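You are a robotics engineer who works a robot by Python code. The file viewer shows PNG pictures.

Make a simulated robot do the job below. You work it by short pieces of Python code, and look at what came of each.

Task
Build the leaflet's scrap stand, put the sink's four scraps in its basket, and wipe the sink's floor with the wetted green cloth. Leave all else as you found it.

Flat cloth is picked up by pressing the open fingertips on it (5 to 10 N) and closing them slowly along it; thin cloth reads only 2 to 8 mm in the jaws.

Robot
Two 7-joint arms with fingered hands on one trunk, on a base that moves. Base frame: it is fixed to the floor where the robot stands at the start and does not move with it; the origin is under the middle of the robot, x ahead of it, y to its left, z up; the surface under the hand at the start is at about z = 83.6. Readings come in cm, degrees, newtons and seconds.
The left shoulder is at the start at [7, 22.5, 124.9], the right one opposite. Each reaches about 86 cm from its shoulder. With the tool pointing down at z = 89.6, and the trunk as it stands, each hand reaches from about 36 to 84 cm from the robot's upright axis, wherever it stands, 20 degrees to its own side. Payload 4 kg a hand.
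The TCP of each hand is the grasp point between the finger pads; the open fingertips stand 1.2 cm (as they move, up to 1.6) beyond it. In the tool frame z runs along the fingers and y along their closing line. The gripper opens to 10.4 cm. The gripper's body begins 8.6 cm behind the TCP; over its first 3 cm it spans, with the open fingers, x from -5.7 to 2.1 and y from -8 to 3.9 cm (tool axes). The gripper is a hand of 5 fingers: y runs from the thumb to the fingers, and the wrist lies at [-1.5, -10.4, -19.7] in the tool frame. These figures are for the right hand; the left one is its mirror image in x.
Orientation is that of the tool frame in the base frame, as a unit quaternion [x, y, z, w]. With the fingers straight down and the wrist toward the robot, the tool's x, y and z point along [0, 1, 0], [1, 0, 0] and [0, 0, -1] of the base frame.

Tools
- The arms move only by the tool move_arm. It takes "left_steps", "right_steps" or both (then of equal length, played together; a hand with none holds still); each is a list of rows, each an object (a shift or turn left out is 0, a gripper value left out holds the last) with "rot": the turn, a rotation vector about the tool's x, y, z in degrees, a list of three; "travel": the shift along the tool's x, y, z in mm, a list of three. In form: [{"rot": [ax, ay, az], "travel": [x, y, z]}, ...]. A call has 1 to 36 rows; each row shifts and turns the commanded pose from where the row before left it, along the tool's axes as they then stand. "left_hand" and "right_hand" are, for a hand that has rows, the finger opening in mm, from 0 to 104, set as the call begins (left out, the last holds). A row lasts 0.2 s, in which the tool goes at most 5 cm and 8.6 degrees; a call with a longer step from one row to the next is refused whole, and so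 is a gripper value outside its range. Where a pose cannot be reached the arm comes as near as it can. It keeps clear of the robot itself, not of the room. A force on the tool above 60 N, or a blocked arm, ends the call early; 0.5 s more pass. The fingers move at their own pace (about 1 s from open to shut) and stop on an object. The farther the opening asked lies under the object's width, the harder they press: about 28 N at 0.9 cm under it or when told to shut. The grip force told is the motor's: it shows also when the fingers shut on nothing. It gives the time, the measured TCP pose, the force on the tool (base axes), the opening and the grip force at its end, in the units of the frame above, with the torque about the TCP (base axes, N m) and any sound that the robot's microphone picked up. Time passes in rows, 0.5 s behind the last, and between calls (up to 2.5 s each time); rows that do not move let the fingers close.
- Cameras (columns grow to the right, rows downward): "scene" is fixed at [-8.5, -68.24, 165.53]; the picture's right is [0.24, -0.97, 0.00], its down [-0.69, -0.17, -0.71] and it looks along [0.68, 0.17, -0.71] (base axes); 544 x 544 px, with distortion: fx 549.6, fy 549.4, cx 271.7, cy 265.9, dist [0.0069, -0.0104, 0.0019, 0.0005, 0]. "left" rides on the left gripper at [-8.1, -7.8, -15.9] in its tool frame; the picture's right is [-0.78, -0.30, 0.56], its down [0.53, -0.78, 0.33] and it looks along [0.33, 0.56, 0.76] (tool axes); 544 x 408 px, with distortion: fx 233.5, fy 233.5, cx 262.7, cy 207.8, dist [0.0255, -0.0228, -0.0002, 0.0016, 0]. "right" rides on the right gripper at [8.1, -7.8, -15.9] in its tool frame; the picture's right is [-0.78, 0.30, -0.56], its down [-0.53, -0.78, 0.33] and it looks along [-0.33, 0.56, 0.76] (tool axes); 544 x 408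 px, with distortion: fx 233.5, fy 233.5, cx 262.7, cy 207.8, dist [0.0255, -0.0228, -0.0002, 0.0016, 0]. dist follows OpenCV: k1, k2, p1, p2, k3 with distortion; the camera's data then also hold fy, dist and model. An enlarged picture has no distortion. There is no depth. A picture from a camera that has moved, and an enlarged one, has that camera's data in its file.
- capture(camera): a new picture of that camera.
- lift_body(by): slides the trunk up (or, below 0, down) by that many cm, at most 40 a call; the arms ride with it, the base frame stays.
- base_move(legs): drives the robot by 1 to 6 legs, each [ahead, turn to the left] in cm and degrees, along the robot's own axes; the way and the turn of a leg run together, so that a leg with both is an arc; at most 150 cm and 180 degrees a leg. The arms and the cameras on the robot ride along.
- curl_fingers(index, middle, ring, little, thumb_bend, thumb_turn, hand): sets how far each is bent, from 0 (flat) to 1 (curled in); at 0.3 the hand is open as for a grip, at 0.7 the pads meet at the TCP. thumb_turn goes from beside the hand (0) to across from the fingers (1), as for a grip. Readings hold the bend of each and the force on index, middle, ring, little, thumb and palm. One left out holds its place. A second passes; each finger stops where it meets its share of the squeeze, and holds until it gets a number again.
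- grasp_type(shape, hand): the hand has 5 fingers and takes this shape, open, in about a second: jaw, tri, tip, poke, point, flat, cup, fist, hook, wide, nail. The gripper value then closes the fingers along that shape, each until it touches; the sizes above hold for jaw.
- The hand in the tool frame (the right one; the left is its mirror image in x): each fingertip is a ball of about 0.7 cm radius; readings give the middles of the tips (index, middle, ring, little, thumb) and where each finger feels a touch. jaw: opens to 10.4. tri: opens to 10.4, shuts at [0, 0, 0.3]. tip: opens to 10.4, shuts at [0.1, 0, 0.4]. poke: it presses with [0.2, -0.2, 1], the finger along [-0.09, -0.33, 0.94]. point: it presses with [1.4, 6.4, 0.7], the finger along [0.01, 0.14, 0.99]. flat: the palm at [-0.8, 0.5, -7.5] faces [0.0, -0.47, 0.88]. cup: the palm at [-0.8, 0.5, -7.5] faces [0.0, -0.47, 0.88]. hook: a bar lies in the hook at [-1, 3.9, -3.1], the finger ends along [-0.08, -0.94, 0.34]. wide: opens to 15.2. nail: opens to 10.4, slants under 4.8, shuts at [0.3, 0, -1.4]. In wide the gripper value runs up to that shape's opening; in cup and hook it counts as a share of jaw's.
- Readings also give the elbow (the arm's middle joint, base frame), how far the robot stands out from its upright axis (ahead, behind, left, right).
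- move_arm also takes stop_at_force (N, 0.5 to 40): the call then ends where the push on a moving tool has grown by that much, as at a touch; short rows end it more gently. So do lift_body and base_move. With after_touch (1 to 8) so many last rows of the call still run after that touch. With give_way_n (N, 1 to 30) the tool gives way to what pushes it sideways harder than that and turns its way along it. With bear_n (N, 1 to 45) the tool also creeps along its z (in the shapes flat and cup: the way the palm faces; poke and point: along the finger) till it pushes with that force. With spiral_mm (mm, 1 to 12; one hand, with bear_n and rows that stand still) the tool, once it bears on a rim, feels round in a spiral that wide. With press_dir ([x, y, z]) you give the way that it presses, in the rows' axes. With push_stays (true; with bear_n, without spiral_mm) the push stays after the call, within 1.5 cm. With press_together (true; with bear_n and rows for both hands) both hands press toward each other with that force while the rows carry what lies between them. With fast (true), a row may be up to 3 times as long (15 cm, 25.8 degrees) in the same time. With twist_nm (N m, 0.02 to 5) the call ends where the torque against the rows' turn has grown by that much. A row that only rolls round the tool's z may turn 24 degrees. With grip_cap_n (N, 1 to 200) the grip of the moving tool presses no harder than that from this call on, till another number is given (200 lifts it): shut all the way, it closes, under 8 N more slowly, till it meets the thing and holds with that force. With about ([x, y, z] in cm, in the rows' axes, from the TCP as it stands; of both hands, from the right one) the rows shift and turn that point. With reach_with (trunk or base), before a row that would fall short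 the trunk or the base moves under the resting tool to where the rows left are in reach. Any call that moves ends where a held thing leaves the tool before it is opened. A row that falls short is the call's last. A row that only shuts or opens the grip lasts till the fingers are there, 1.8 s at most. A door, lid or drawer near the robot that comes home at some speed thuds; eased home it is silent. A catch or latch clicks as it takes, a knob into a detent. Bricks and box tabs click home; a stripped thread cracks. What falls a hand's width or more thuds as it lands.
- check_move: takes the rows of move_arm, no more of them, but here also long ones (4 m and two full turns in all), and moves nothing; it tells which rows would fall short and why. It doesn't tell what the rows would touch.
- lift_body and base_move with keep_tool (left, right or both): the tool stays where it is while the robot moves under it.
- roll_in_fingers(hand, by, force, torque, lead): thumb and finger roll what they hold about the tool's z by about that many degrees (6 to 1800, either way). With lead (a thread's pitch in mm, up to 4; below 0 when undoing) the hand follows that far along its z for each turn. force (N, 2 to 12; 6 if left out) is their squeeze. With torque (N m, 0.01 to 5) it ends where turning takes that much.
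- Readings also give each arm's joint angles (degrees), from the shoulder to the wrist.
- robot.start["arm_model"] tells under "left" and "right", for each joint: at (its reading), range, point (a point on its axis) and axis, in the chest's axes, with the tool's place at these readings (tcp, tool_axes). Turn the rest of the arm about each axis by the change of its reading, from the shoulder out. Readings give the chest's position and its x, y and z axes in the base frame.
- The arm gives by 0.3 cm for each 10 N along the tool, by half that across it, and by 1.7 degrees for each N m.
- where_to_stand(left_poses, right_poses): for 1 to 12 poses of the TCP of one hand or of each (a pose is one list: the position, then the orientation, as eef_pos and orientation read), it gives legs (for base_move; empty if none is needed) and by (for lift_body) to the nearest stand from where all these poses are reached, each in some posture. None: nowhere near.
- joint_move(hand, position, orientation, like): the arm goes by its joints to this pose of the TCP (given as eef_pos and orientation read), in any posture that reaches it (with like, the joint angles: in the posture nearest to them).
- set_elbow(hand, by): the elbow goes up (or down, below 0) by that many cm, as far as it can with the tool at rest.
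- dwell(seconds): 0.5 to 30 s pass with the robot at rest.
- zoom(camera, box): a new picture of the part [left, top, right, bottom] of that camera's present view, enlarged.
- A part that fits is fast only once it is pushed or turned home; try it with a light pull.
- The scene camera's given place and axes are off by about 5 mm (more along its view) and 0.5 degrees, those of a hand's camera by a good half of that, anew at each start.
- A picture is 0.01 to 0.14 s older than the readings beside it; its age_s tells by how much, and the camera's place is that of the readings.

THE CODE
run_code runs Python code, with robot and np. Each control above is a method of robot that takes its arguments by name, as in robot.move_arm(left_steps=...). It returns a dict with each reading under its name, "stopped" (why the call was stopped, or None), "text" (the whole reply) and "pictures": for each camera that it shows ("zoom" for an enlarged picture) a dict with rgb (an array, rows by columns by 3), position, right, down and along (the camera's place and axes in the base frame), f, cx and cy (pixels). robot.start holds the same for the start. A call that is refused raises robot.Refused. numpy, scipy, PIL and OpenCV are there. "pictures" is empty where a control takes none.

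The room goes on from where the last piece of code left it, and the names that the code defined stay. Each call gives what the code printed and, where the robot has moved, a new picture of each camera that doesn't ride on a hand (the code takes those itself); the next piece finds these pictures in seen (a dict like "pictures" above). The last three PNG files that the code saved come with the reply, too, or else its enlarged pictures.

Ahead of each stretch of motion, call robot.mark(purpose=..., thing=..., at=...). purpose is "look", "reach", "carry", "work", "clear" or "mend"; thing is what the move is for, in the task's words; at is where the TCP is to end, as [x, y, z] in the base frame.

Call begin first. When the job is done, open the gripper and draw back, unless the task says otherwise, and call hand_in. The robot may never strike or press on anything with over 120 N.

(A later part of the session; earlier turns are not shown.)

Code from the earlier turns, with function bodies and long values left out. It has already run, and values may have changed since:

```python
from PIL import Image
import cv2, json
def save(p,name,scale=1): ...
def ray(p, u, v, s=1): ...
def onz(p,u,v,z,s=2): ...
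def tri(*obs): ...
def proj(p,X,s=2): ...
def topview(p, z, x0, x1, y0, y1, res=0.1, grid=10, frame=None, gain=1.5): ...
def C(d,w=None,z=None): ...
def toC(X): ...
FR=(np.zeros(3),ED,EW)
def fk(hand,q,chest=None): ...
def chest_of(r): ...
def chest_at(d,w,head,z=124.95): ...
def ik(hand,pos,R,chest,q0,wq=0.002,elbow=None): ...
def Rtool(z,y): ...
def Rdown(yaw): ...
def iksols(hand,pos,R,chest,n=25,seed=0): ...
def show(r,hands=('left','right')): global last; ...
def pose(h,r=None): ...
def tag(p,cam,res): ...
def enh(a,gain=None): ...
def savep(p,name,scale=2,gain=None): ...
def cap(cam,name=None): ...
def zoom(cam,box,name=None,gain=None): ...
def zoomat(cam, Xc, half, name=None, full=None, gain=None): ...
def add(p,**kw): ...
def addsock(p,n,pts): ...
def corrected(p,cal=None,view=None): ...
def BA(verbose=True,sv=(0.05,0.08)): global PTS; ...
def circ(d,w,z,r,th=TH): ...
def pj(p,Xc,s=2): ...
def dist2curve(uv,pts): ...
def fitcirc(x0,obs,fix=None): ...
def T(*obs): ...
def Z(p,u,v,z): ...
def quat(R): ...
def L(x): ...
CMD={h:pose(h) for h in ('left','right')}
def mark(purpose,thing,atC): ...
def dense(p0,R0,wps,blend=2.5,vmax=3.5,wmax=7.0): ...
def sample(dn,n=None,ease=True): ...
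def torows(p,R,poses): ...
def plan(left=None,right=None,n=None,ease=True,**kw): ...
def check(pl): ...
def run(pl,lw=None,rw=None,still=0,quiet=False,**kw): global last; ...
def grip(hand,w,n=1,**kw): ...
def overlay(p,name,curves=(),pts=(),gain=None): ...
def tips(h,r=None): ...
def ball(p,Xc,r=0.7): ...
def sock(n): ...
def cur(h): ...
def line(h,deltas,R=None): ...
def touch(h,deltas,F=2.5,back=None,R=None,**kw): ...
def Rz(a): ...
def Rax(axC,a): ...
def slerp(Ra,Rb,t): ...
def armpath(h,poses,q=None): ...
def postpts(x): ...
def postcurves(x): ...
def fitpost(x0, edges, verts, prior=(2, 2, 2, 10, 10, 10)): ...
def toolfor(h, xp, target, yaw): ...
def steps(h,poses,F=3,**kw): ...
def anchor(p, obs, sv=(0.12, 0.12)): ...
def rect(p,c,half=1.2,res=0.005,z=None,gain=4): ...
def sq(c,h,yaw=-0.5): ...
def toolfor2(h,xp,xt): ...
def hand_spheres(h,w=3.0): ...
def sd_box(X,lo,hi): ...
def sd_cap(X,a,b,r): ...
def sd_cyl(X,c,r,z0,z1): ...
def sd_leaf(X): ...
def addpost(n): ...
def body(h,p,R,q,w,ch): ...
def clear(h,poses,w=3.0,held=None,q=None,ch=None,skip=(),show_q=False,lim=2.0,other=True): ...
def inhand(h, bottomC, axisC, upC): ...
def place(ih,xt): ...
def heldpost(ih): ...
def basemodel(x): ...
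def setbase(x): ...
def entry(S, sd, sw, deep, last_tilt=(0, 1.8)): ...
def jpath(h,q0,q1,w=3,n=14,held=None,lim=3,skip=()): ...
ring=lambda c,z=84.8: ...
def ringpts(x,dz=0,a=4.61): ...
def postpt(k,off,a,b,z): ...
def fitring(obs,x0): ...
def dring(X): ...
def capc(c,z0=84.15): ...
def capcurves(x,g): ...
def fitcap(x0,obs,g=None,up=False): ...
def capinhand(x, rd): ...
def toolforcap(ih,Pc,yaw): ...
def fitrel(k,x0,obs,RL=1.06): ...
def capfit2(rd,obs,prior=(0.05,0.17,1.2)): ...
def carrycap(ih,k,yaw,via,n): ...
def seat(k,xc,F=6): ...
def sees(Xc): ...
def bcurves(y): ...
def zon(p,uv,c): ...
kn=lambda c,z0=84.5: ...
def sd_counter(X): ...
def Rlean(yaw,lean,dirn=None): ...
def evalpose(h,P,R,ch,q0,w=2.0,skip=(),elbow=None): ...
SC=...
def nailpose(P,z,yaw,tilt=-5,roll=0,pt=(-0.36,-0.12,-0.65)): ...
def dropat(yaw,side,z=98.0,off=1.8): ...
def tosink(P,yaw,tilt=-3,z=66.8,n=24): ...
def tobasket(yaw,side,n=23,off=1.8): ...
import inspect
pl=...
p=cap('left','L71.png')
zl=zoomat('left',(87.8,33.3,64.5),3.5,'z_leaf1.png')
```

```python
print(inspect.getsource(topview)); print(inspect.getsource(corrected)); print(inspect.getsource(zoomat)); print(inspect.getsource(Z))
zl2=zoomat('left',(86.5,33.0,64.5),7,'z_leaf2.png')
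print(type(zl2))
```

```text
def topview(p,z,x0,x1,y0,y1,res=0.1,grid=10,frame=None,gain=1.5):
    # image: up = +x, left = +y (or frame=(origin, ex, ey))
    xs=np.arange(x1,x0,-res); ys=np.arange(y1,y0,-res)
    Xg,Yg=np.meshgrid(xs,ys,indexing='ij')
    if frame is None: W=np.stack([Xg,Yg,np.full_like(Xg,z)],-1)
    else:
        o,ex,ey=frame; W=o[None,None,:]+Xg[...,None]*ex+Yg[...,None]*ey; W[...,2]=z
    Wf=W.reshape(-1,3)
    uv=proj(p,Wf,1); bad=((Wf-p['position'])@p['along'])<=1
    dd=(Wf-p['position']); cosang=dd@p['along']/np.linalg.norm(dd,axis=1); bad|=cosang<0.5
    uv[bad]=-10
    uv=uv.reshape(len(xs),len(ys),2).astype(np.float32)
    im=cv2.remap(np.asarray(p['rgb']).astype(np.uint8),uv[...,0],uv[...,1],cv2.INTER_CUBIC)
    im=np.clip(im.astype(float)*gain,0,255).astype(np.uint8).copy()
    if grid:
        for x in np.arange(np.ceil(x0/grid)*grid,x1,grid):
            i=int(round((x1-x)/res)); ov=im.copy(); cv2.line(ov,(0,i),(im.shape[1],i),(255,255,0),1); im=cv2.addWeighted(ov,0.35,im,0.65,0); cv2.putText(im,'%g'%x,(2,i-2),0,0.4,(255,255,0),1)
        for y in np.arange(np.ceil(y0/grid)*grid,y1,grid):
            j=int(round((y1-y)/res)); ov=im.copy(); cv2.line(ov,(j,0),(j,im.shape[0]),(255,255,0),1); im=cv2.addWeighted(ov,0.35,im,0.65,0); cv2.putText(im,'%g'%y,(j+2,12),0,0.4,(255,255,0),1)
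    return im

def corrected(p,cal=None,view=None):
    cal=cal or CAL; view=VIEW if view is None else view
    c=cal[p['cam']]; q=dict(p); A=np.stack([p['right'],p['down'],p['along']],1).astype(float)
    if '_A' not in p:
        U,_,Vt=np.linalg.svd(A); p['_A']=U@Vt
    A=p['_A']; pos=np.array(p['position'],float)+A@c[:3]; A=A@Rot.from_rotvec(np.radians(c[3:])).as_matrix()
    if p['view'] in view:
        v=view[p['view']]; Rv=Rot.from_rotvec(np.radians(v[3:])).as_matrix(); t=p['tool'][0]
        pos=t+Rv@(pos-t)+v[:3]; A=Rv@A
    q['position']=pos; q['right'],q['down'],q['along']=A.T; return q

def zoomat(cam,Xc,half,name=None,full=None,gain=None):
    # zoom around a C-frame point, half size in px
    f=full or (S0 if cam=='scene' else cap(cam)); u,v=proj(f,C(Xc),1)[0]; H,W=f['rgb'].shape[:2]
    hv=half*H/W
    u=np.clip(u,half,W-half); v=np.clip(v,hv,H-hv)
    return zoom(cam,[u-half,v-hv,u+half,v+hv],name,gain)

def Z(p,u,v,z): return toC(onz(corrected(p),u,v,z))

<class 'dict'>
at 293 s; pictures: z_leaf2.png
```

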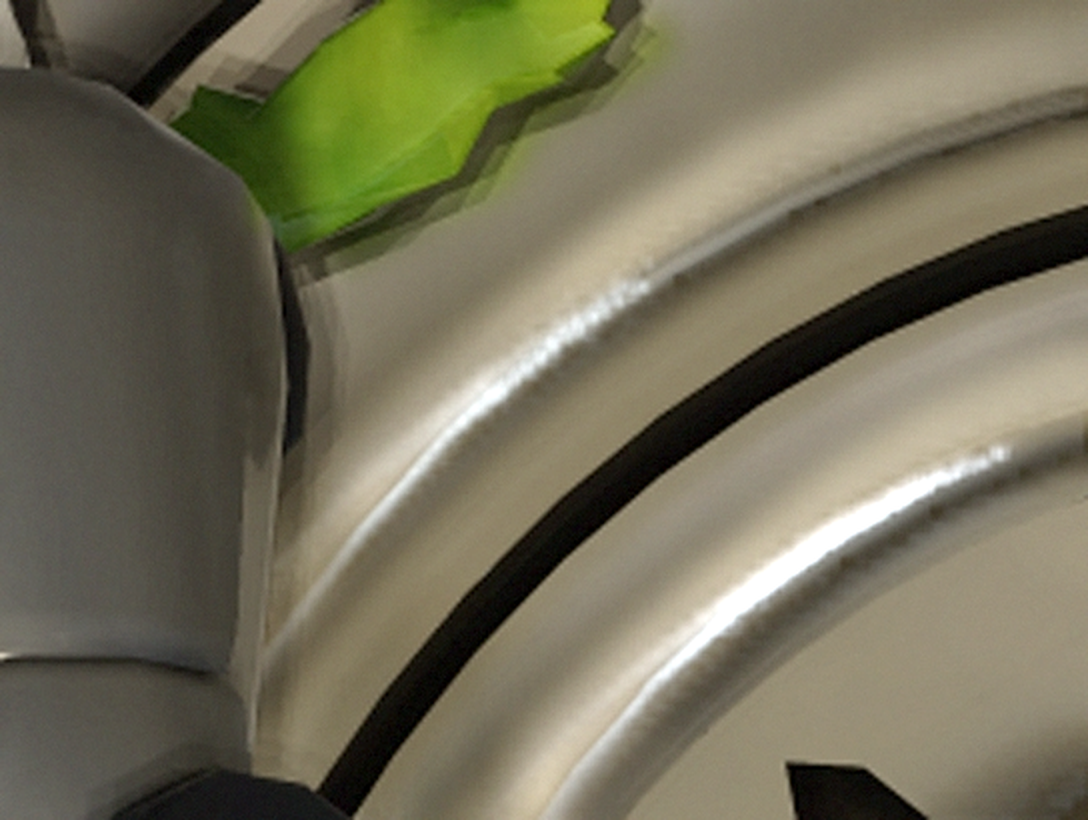

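```python
zl3=zoomat('left',(85.5,32.5,64.5),62,'z_leaf3.png')
# fit flange circle in this view to get the plane height
for z in (64.3,64.6):
    pts=[Z(zl,u,v,z)[:2] for u,v in [(342,446),(372,410),(575,311),(685,275),(783,320),(785,355),(630,498),(462,572)]]
    print(z,np.round(pts,2).tolist())
im=topview(corrected(zl3),64.4,80,92,27,39,0.0125,1,FR,1.6)
for t in tips('left')[[0,4]]:
    cv2.circle(im,(int((39-t[1])/0.0125),int((92-t[0])/0.0125)),int(0.7/0.0125),(255,0,0),1)
cv2.circle(im,(int((39-32.15)/0.0125),int((92-82.75)/0.0125)),int(5.85/0.0125),(0,255,255),1)
Image.fromarray(im).save('top_leaf.png')
```

```text
64.3 [[88.18, 33.9], [88.24, 33.76], [88.21, 32.98], [88.15, 32.58], [87.87, 32.32], [87.76, 32.35], [87.58, 32.98], [87.62, 33.61]]
64.6 [[88.03, 33.73], [88.09, 33.6], [88.07, 32.83], [88.0, 32.44], [87.73, 32.18], [87.62, 32.21], [87.45, 32.83], [87.48, 33.45]]
at 293 s; pictures: z_leaf3.png, top_leaf.png
```

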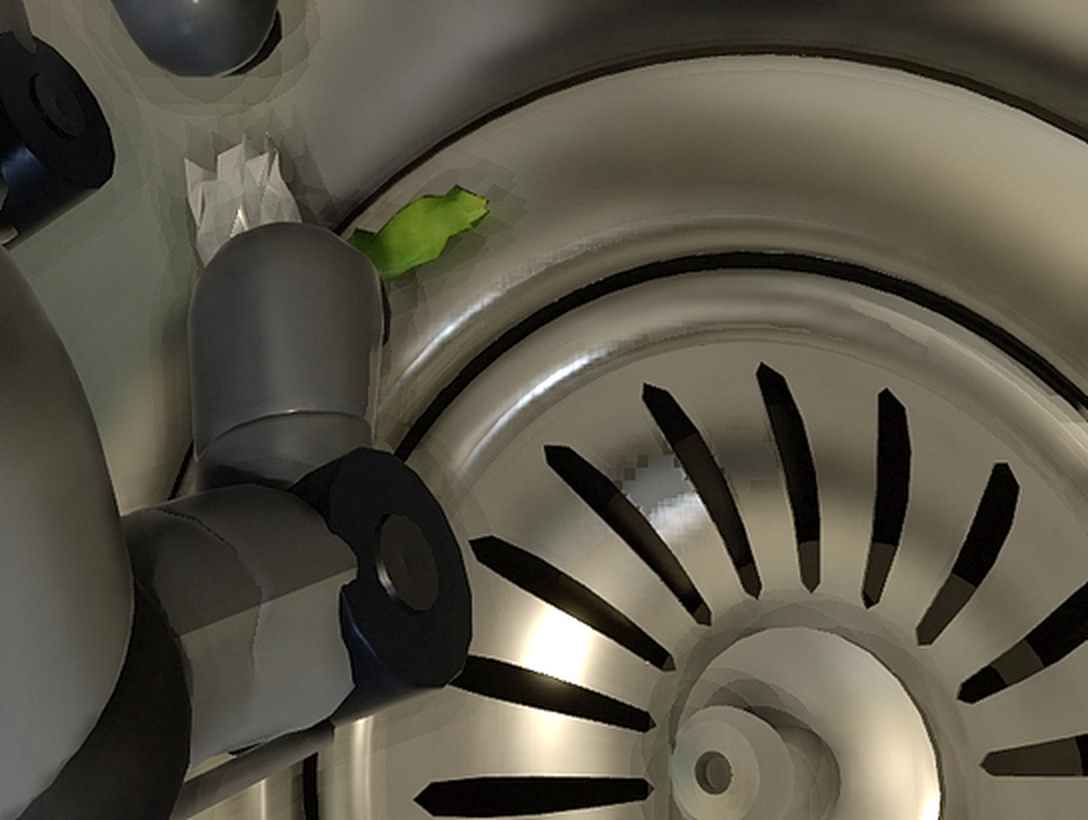

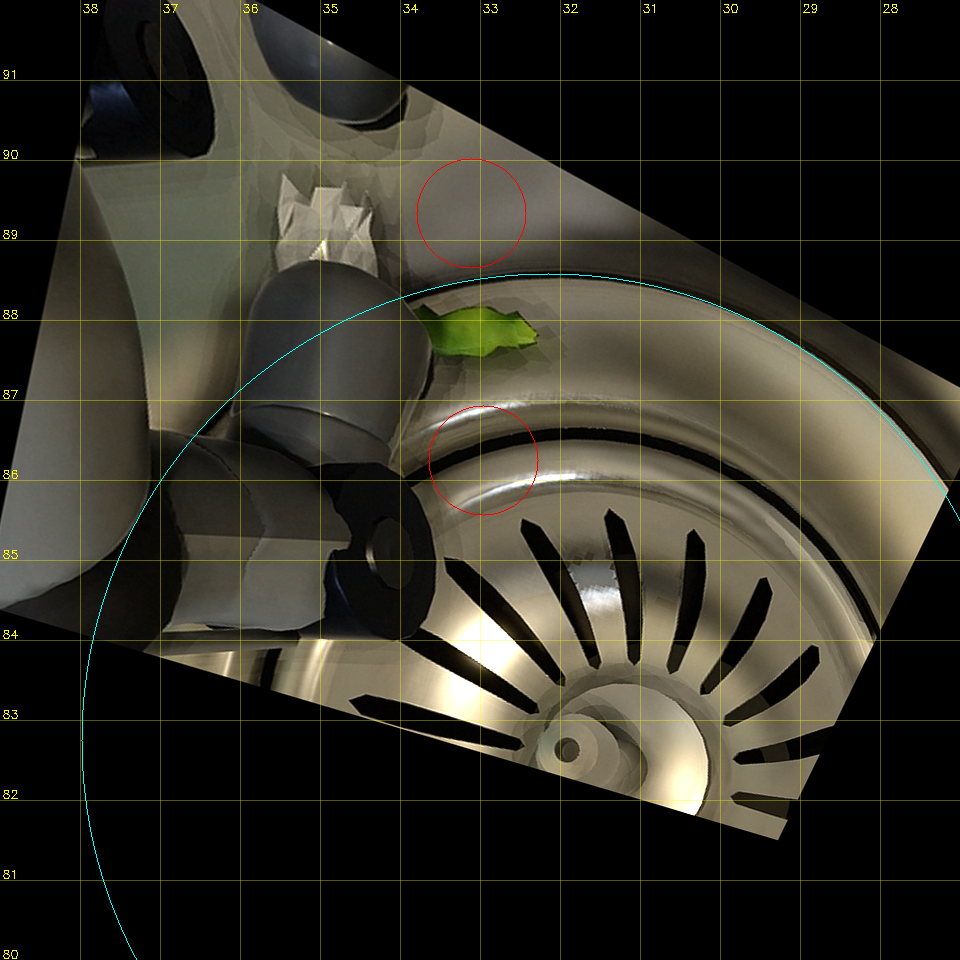

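```python
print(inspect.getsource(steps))
P=(87.86,33.05)
poses=[nailpose(P,z,3,tilt=t) for z,t in [(66.1,-4.5),(65.5,-6),(65.15,-6),(64.95,-6),(64.8,-6),(64.65,-6),(64.5,-6),(64.35,-6),(64.2,-6)]]
r=steps('left',poses,F=2,lw=12)
print(r['text'][:200]); print(r['left_touch'],r['left_fingertips']); print(tips('left')[[0,4]])
zl=zoomat('left',(87.8,33.3,64.8),30,'z_leaf4.png')
```

```text
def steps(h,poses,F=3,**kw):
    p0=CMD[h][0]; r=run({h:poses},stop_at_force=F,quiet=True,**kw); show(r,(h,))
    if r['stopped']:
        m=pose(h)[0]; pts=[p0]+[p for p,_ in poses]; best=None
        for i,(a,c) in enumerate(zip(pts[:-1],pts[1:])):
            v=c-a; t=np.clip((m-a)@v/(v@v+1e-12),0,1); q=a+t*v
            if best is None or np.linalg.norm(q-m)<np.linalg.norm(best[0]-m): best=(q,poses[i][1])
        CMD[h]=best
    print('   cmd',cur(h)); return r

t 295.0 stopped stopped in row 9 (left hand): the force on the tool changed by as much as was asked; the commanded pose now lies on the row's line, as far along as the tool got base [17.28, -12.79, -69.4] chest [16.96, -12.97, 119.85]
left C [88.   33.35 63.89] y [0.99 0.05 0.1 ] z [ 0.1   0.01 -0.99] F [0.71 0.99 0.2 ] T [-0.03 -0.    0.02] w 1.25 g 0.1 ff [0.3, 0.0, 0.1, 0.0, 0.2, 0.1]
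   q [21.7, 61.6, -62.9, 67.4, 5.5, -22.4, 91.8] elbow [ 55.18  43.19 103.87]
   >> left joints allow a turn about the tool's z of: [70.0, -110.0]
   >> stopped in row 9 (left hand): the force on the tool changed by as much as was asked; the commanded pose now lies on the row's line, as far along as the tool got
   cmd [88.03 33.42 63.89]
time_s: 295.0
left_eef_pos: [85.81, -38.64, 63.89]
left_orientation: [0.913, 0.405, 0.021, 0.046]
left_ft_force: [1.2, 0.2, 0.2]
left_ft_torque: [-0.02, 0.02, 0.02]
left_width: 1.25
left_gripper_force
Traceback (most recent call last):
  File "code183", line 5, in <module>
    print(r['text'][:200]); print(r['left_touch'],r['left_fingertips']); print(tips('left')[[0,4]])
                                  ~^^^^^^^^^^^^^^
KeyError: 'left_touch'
at 295 s; pictures: scene
```

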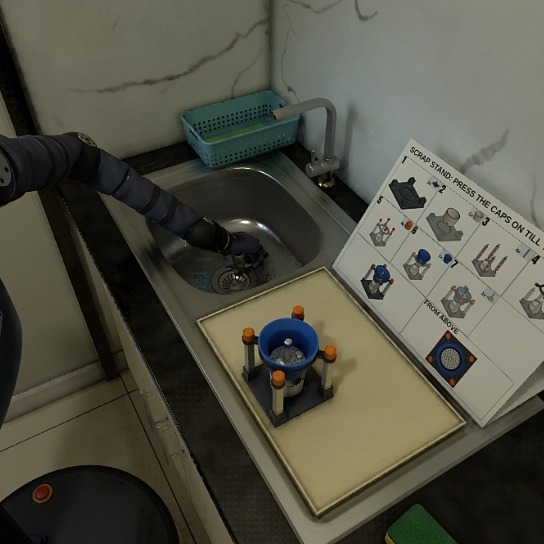

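```python
print(r['left_fingertips']); print(tips('left')[[0,4]])
zl=zoomat('left',(87.8,33.1,64.8),30,'z_leaf4.png')
clear('left',[pose('left')],w=1.2,lim=3)
```

```text
[[-0.24, 1.28, -1.4], [0.86, -0.4, -4.74], [2.51, -0.73, -5.53], [3.62, -0.77, -6.16], [-0.35, -1.43, -1.57]]
[[89.14 33.17 65.41]
 [86.44 32.92 65.31]]
clearances<3: {('counter', 'tip'): (-1.9, 0), ('counter', 'fing'): (-0.0, 0), ('counter', 'thumb'): (-0.4, 0), ('counter', 'ring'): (2.5, 0), ('counter', 'forearm'): (1.6, 0)}
at 295 s; pictures: z_leaf4.png
```

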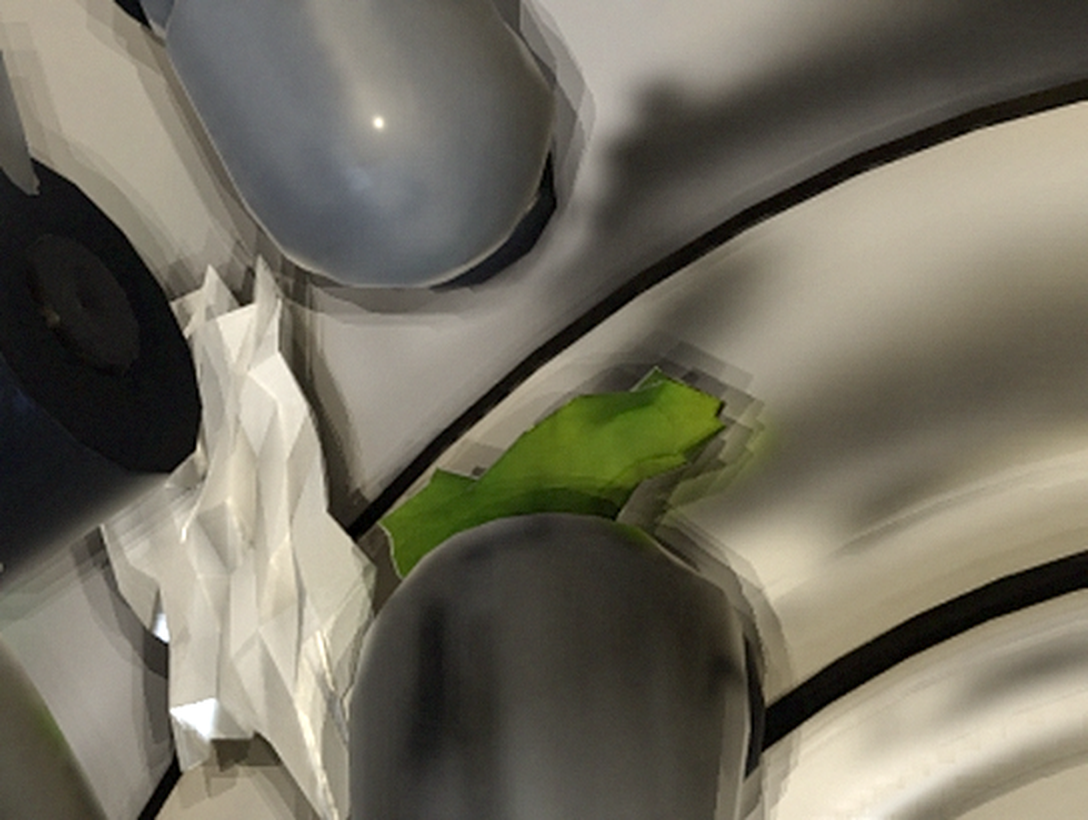

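```python
mark('work','scrap',(87.9,33.2,63.8))
r=grip('left',12,n=3,bear_n=3.5)
print(r.get('left_touch'),r['left_fingertips']); print(tips('left')[[0,4]])
```

```text
t 295.7 stopped None base [17.28, -12.79, -69.4] chest [16.92, -12.94, 119.86]
left C [88.01 33.35 63.86] y [0.99 0.05 0.1 ] z [ 0.1   0.01 -0.99] F [0.28 0.85 3.5 ] T [-0.01 -0.02  0.  ] w 1.25 g 0.1 ff [3.3, 0.1, 0.1, 0.0, 0.7, 0.0]
   q [21.6, 61.4, -62.7, 67.2, 5.2, -22.4, 91.9] elbow [ 55.23  43.01 104.17]
   >> left_touch: [[-0.6, 1.61, -0.68], -, -, -, [0.15, -0.72, -0.64]]
   >> left joints allow a turn about the tool's z of: [70.0, -110.0]
   err [-0.02 -0.07 -0.03] [0.1  0.06 0.11] rows 3
[[-0.6, 1.61, -0.68], None, None, None, [0.15, -0.72, -0.64]] [[-0.24, 1.28, -1.4], [0.86, -0.4, -4.74], [2.51, -0.73, -5.53], [3.62, -0.77, -6.16], [-0.35, -1.43, -1.57]]
[[89.15 33.17 65.38]
 [86.44 32.91 65.27]]
at 296 s; pictures: scene
```

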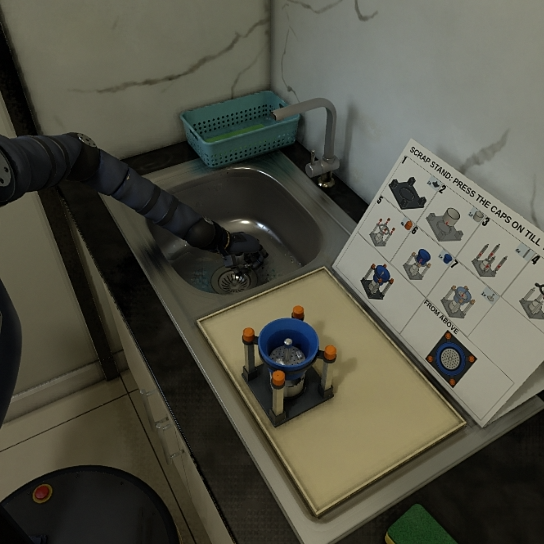

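```python
r=grip('left',0,n=5,grip_cap_n=5,bear_n=3.5)
print(r.get('left_touch'),r['left_fingertips']); print(tips('left')[[0,4]])
zl=zoomat('left',(87.8,33.1,64.8),30,'z_leaf5.png')
```

```text
t 297.2 stopped None base [17.28, -12.79, -69.5] chest [16.93, -12.96, 119.86]
left C [88.   33.24 63.81] y [0.99 0.05 0.1 ] z [ 0.1   0.01 -0.99] F [ 0.92 -0.49  2.1 ] T [-0.06 -0.05 -0.02] w 0.31 g 5.3 ff [6.0, 0.0, 0.1, 0.1, 3.4, 0.1]
   q [21.7, 61.3, -62.8, 67.0, 5.4, -22.3, 91.8] elbow [ 55.08  43.04 104.02]
   >> left_touch: [[-0.32, 0.53, -0.77], -, -, -, [-0.07, -0.54, -0.94]]
   >> left joints allow a turn about the tool's z of: [70.0, -110.0]
   err [-0.01 -0.11 -0.05] [-0.09  0.04 -0.26] rows 5
[[-0.32, 0.53, -0.77], None, None, None, [-0.07, -0.54, -0.94]] [[-0.45, 0.71, -1.42], [0.95, -0.43, -5.37], [2.52, -0.68, -6.0], [3.49, -0.85, -6.54], [-0.18, -1.07, -1.59]]
[[88.58 32.82 65.3 ]
 [86.78 33.   65.28]]
at 297 s; pictures: scene, z_leaf5.png
```

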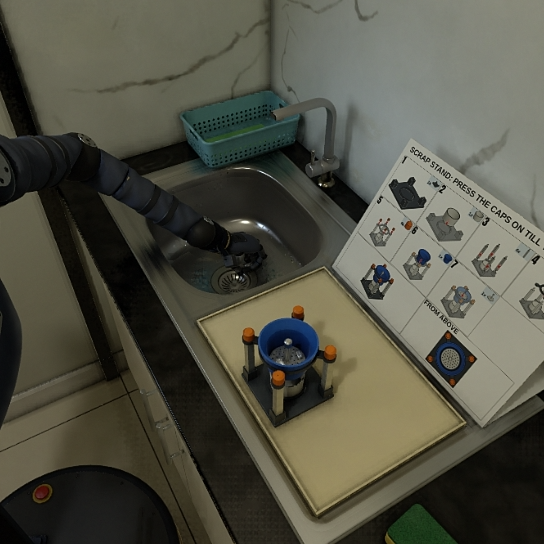

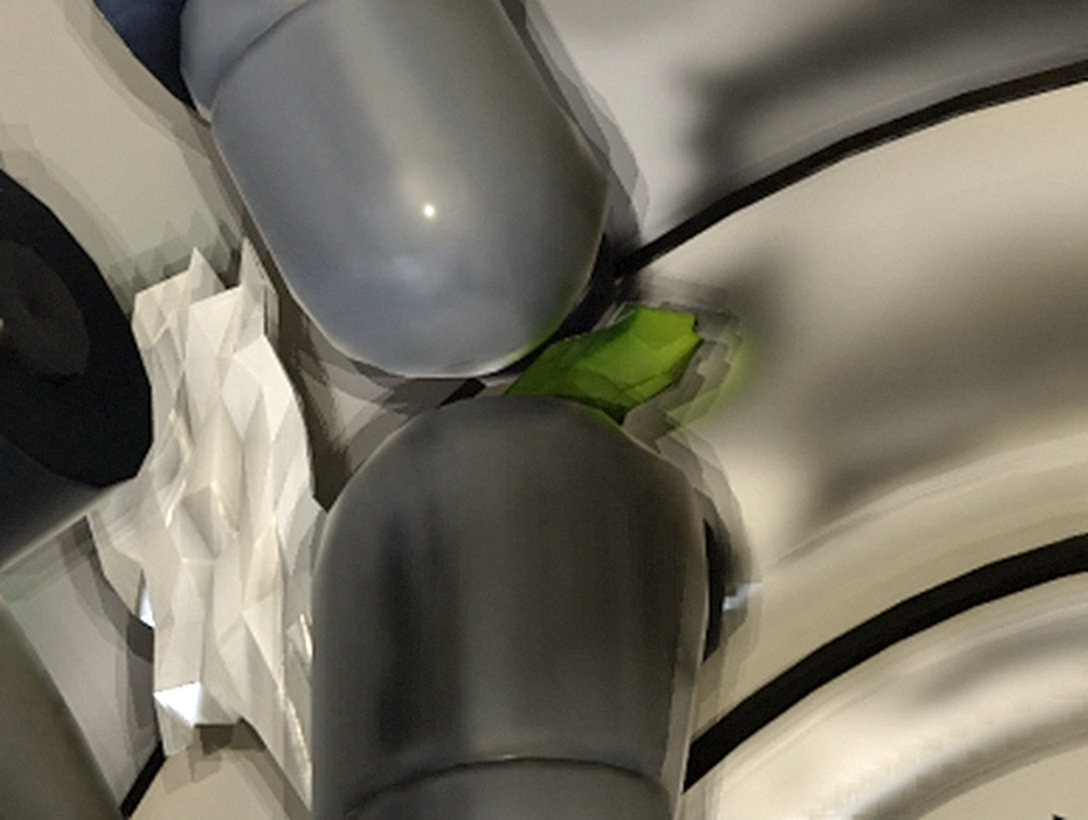

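```python
CMD['left']=(CMD['left'][0]+np.array([0,0,-0.1]),CMD['left'][1])
mark('carry','scrap',(70.5,-10.0,97.4))
r=run(line('left',[(0,0,0.5),(0,0,0.8),(0,0,0.8)]))
print(r.get('left_touch'),r['left_fingertips'])
p=cap('left','L72.png'); L72=p
zl=zoomat('left',toC(pose('left')[0])+np.array([0,0,0.3]),40,'z_leaf6.png')
```

```text
t 298.3 stopped None base [17.28, -12.79, -69.4] chest [16.97, -12.96, 119.85]
left C [87.94 33.32 65.8 ] y [0.99 0.05 0.1 ] z [ 0.1   0.01 -0.99] F [ 0.49  0.64 -0.4 ] T [ 0.01 -0.02 -0.02] w 0.27 g 5.4 ff [3.1, 0.0, 0.0, 0.0, 3.1, 0.0]
   q [22.1, 64.6, -63.1, 71.8, 8.0, -24.3, 90.6] elbow [ 55.22  44.07 105.61]
   >> left_touch: [[0.0, 0.07, -0.96], -, -, -, [0.1, -0.43, -0.89]]
   >> left joints allow a turn about the tool's z of: [80.0, -120.0]
   err [-0.06  0.08 -0.01] [0.04 0.11 0.  ] rows 3
[[0.0, 0.07, -0.96], None, None, None, [0.1, -0.43, -0.89]] [[-0.45, 0.71, -1.42], [0.87, -0.32, -5.78], [2.52, -0.52, -6.38], [3.7, -0.64, -6.89], [-0.18, -1.07, -1.59]]
at 298 s; pictures: scene, L72.png, z_leaf6.png
```

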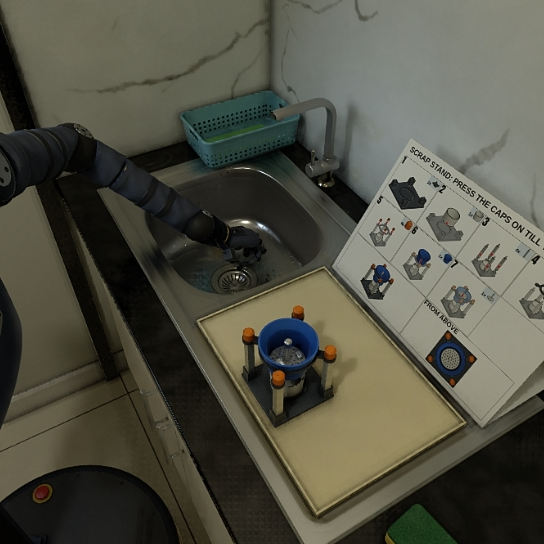

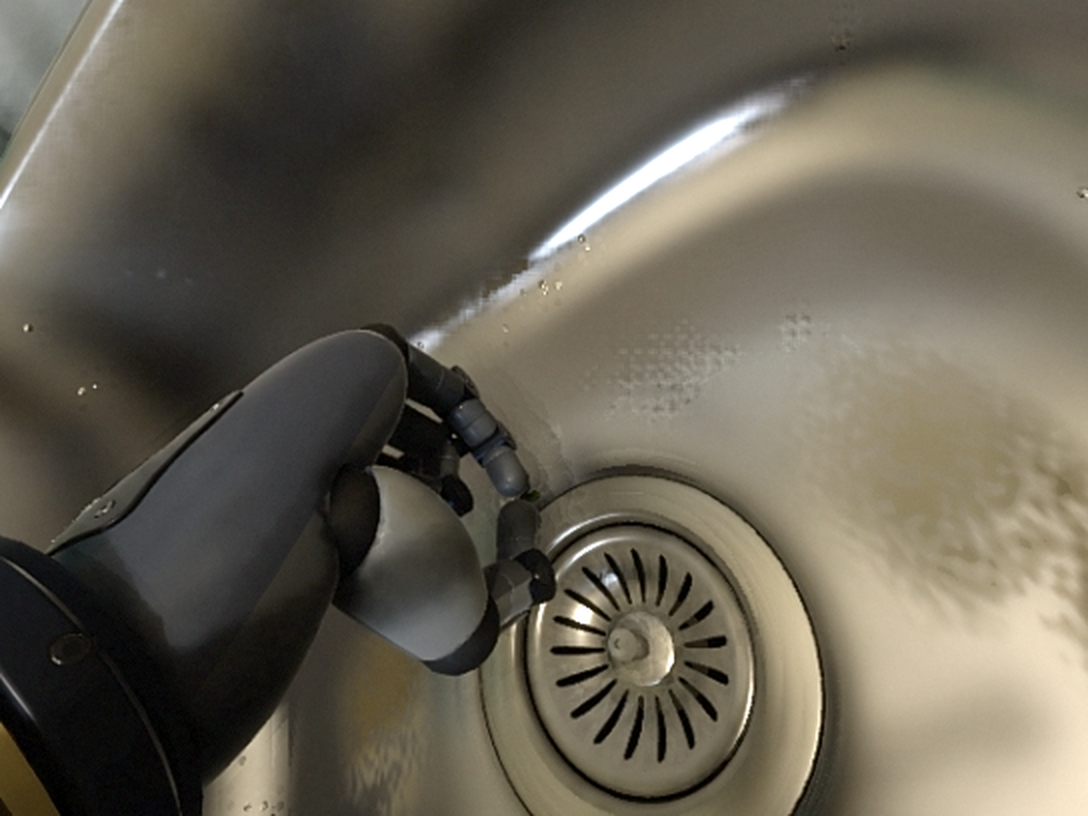

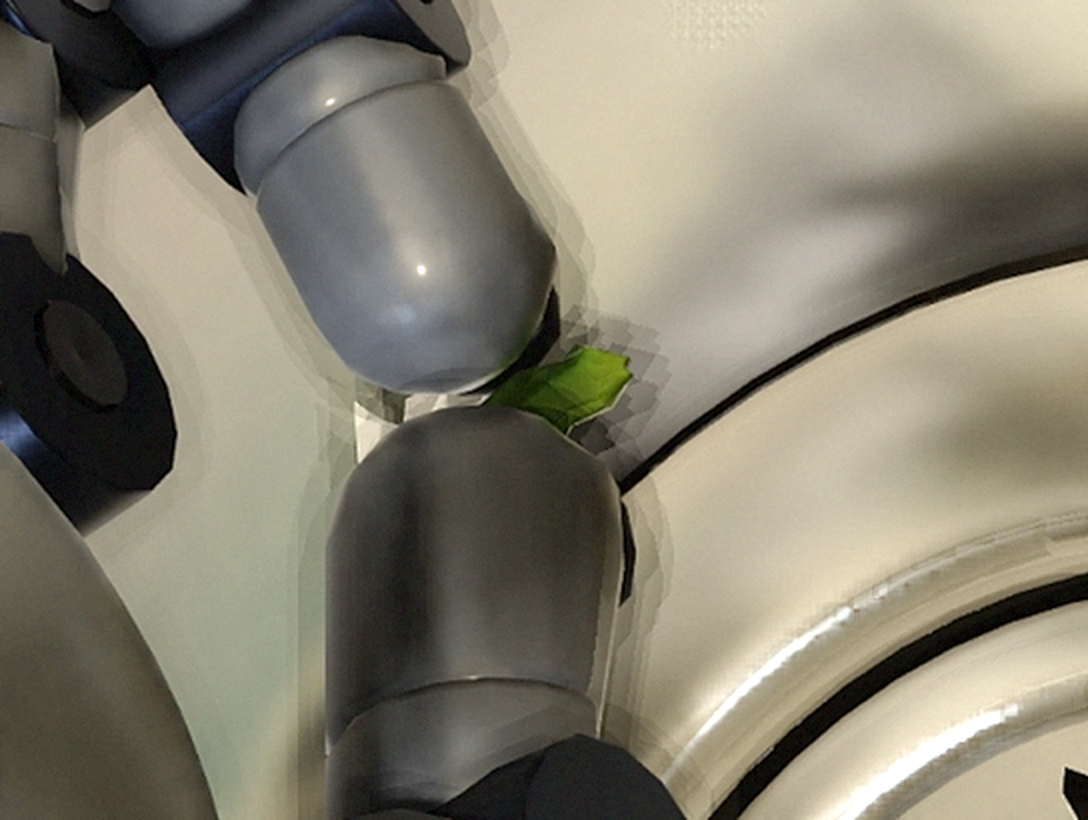

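```python
pl=tobasket(-25,+1,n=23,off=1.5)
check(pl); clear('left',pl['left'],w=0.5,show_q=6)
r=run(pl)
print(r.get('left_touch'))
p=cap('left','L73.png')
zl=zoomat('left',toC(pose('left')[0])+np.array([0,0,-1]),60,'z_leaf7.png',full=p)
```

```text
every row is in reach
left fingertips at the last pose, as now bent (base frame): [[43.3, -58.5, 98.7], [44.1, -57.1, 103.0], [45.6, -56.4, 103.7], [46.7, -55.9, 104.2], [42.8, -56.7, 98.9]]
0 [88.  33.2 66.8] [ 23.  66. -64.  74.   9. -25.  90.] 0.0 0.0 elb [ 55.  44. 106.]
6 [86.5 27.9 84.1] [ 35.  84. -62. 104.  35. -40.  69.] 0.0 0.0 elb [ 54.  49. 116.]
12 [78.5 15.4 95.9] [ 47.  82. -54. 129.  46. -69.  64.] 0.0 0.0 elb [ 55.  48. 116.]
18 [ 72.9  -2.2 100.3] [ 63.  47. -59. 128.  45. -97.  67.] 0.0 0.0 elb [ 66.  33. 110.]
22 [ 71.3 -10.1  97.4] [ 63.  34. -65. 119.  38. -98.  70.] 0.0 0.0 elb [ 67.  25. 108.]
clearances<2: {('counter', 'tip'): (1.1, 0), ('basket', 'tip'): (-1.0, 22), ('ring', 'tip'): (1.2, 22), ('sieve', 'tip'): (-0.2, 22), ('sieve', 'fing'): (1.5, 22), ('basket', 'fing'): (0.6, 22), ('basket', 'thumb'): (0.7, 22), ('sieve', 'thumb'): (1.8, 22)}
t 303.4 stopped None base [17.28, -12.79, -69.4] chest [16.96, -12.98, 119.9]
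left C [ 71.4  -10.05  97.42] y [ 0.91 -0.42 -0.  ] z [-0.  0. -1.] F [-0.64 -0.92  0.1 ] T [ 0.02  0.01 -0.03] w 0.09 g 5.1 ff [4.0, 0.0, 0.1, 0.1, 4.3, 0.1]
   q [63.3, 33.5, -65.1, 119.3, 38.3, -97.8, 69.5] elbow [ 67.44  24.59 107.69]
   >> left_touch: [[0.0, 0.03, -0.88], -, -, -, [-0.06, -0.61, -0.71]]
   >> left joints allow a turn about the tool's z of: [230.0, -100.0]
   err [0.05 0.04 0.07] [0.07 0.09 0.04] rows 23
[[0.0, 0.03, -0.88], None, None, None, [-0.06, -0.61, -0.71]]
at 303 s; pictures: scene, L73.png, z_leaf7.png
```

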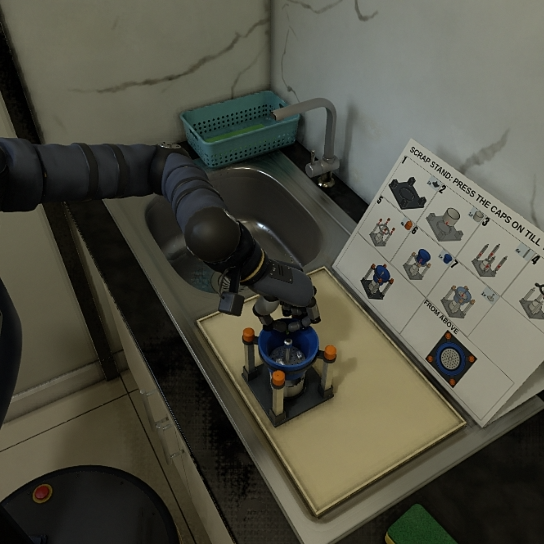

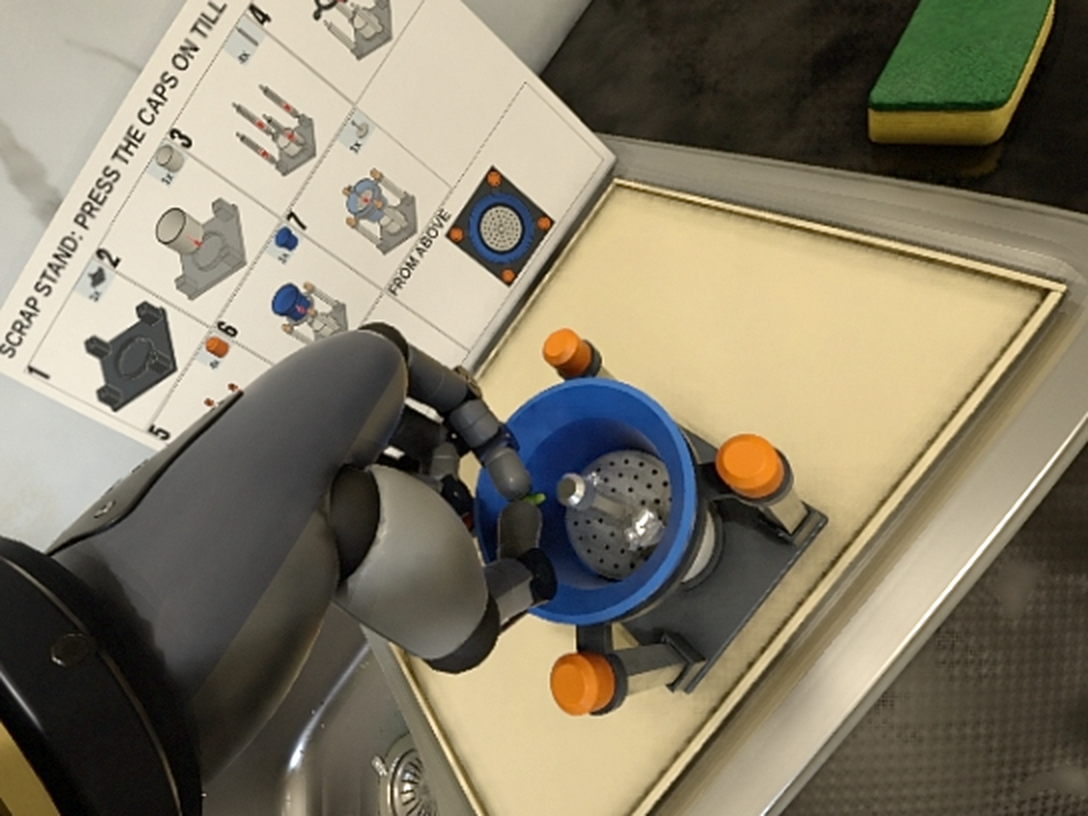

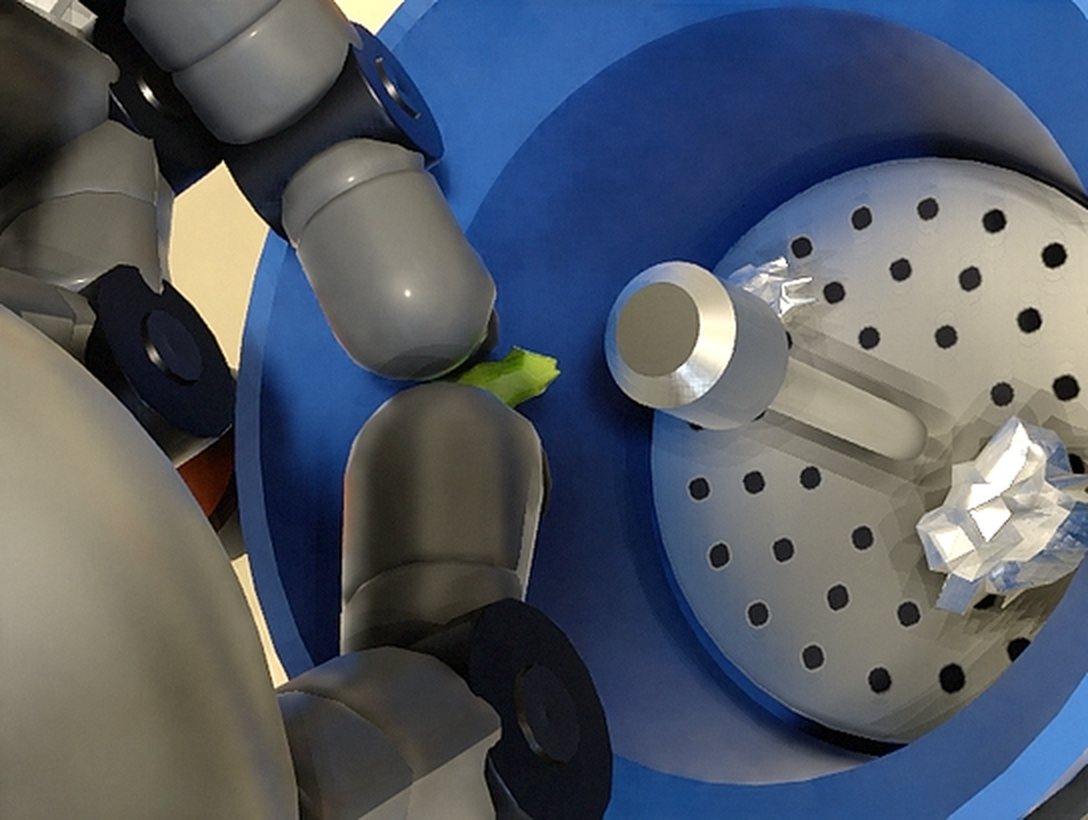

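```python
r=grip('left',22,n=2)
p=cap('left','L74.png')
zl=zoomat('left',(70.45,-11.72,95),60,'z_leaf8.png',full=p)
zs=zoomat('scene',(70.45,-11.72,94),36,'z_basket3.png')
```

```text
t 304.9 stopped None base [17.28, -12.79, -69.4] chest [16.96, -12.98, 119.9]
left C [ 71.42 -10.02  97.32] y [ 0.91 -0.42 -0.  ] z [-0. -0. -1.] F [0.28 0.14 0.6 ] T [-0.01 -0.02 -0.03] w 2.26 g 0.1 ff [0.0, 0.0, 0.0, 0.0, 0.0, 0.1]
   q [63.2, 33.6, -65.0, 119.4, 38.4, -97.7, 69.5] elbow [ 67.44  24.59 107.69]
   >> left joints allow a turn about the tool's z of: [230.0, -100.0]
   err [ 0.08  0.07 -0.03] [-0.03  0.16  0.04] rows 2
at 305 s; pictures: scene, L74.png, z_leaf8.png, z_basket3.png
```

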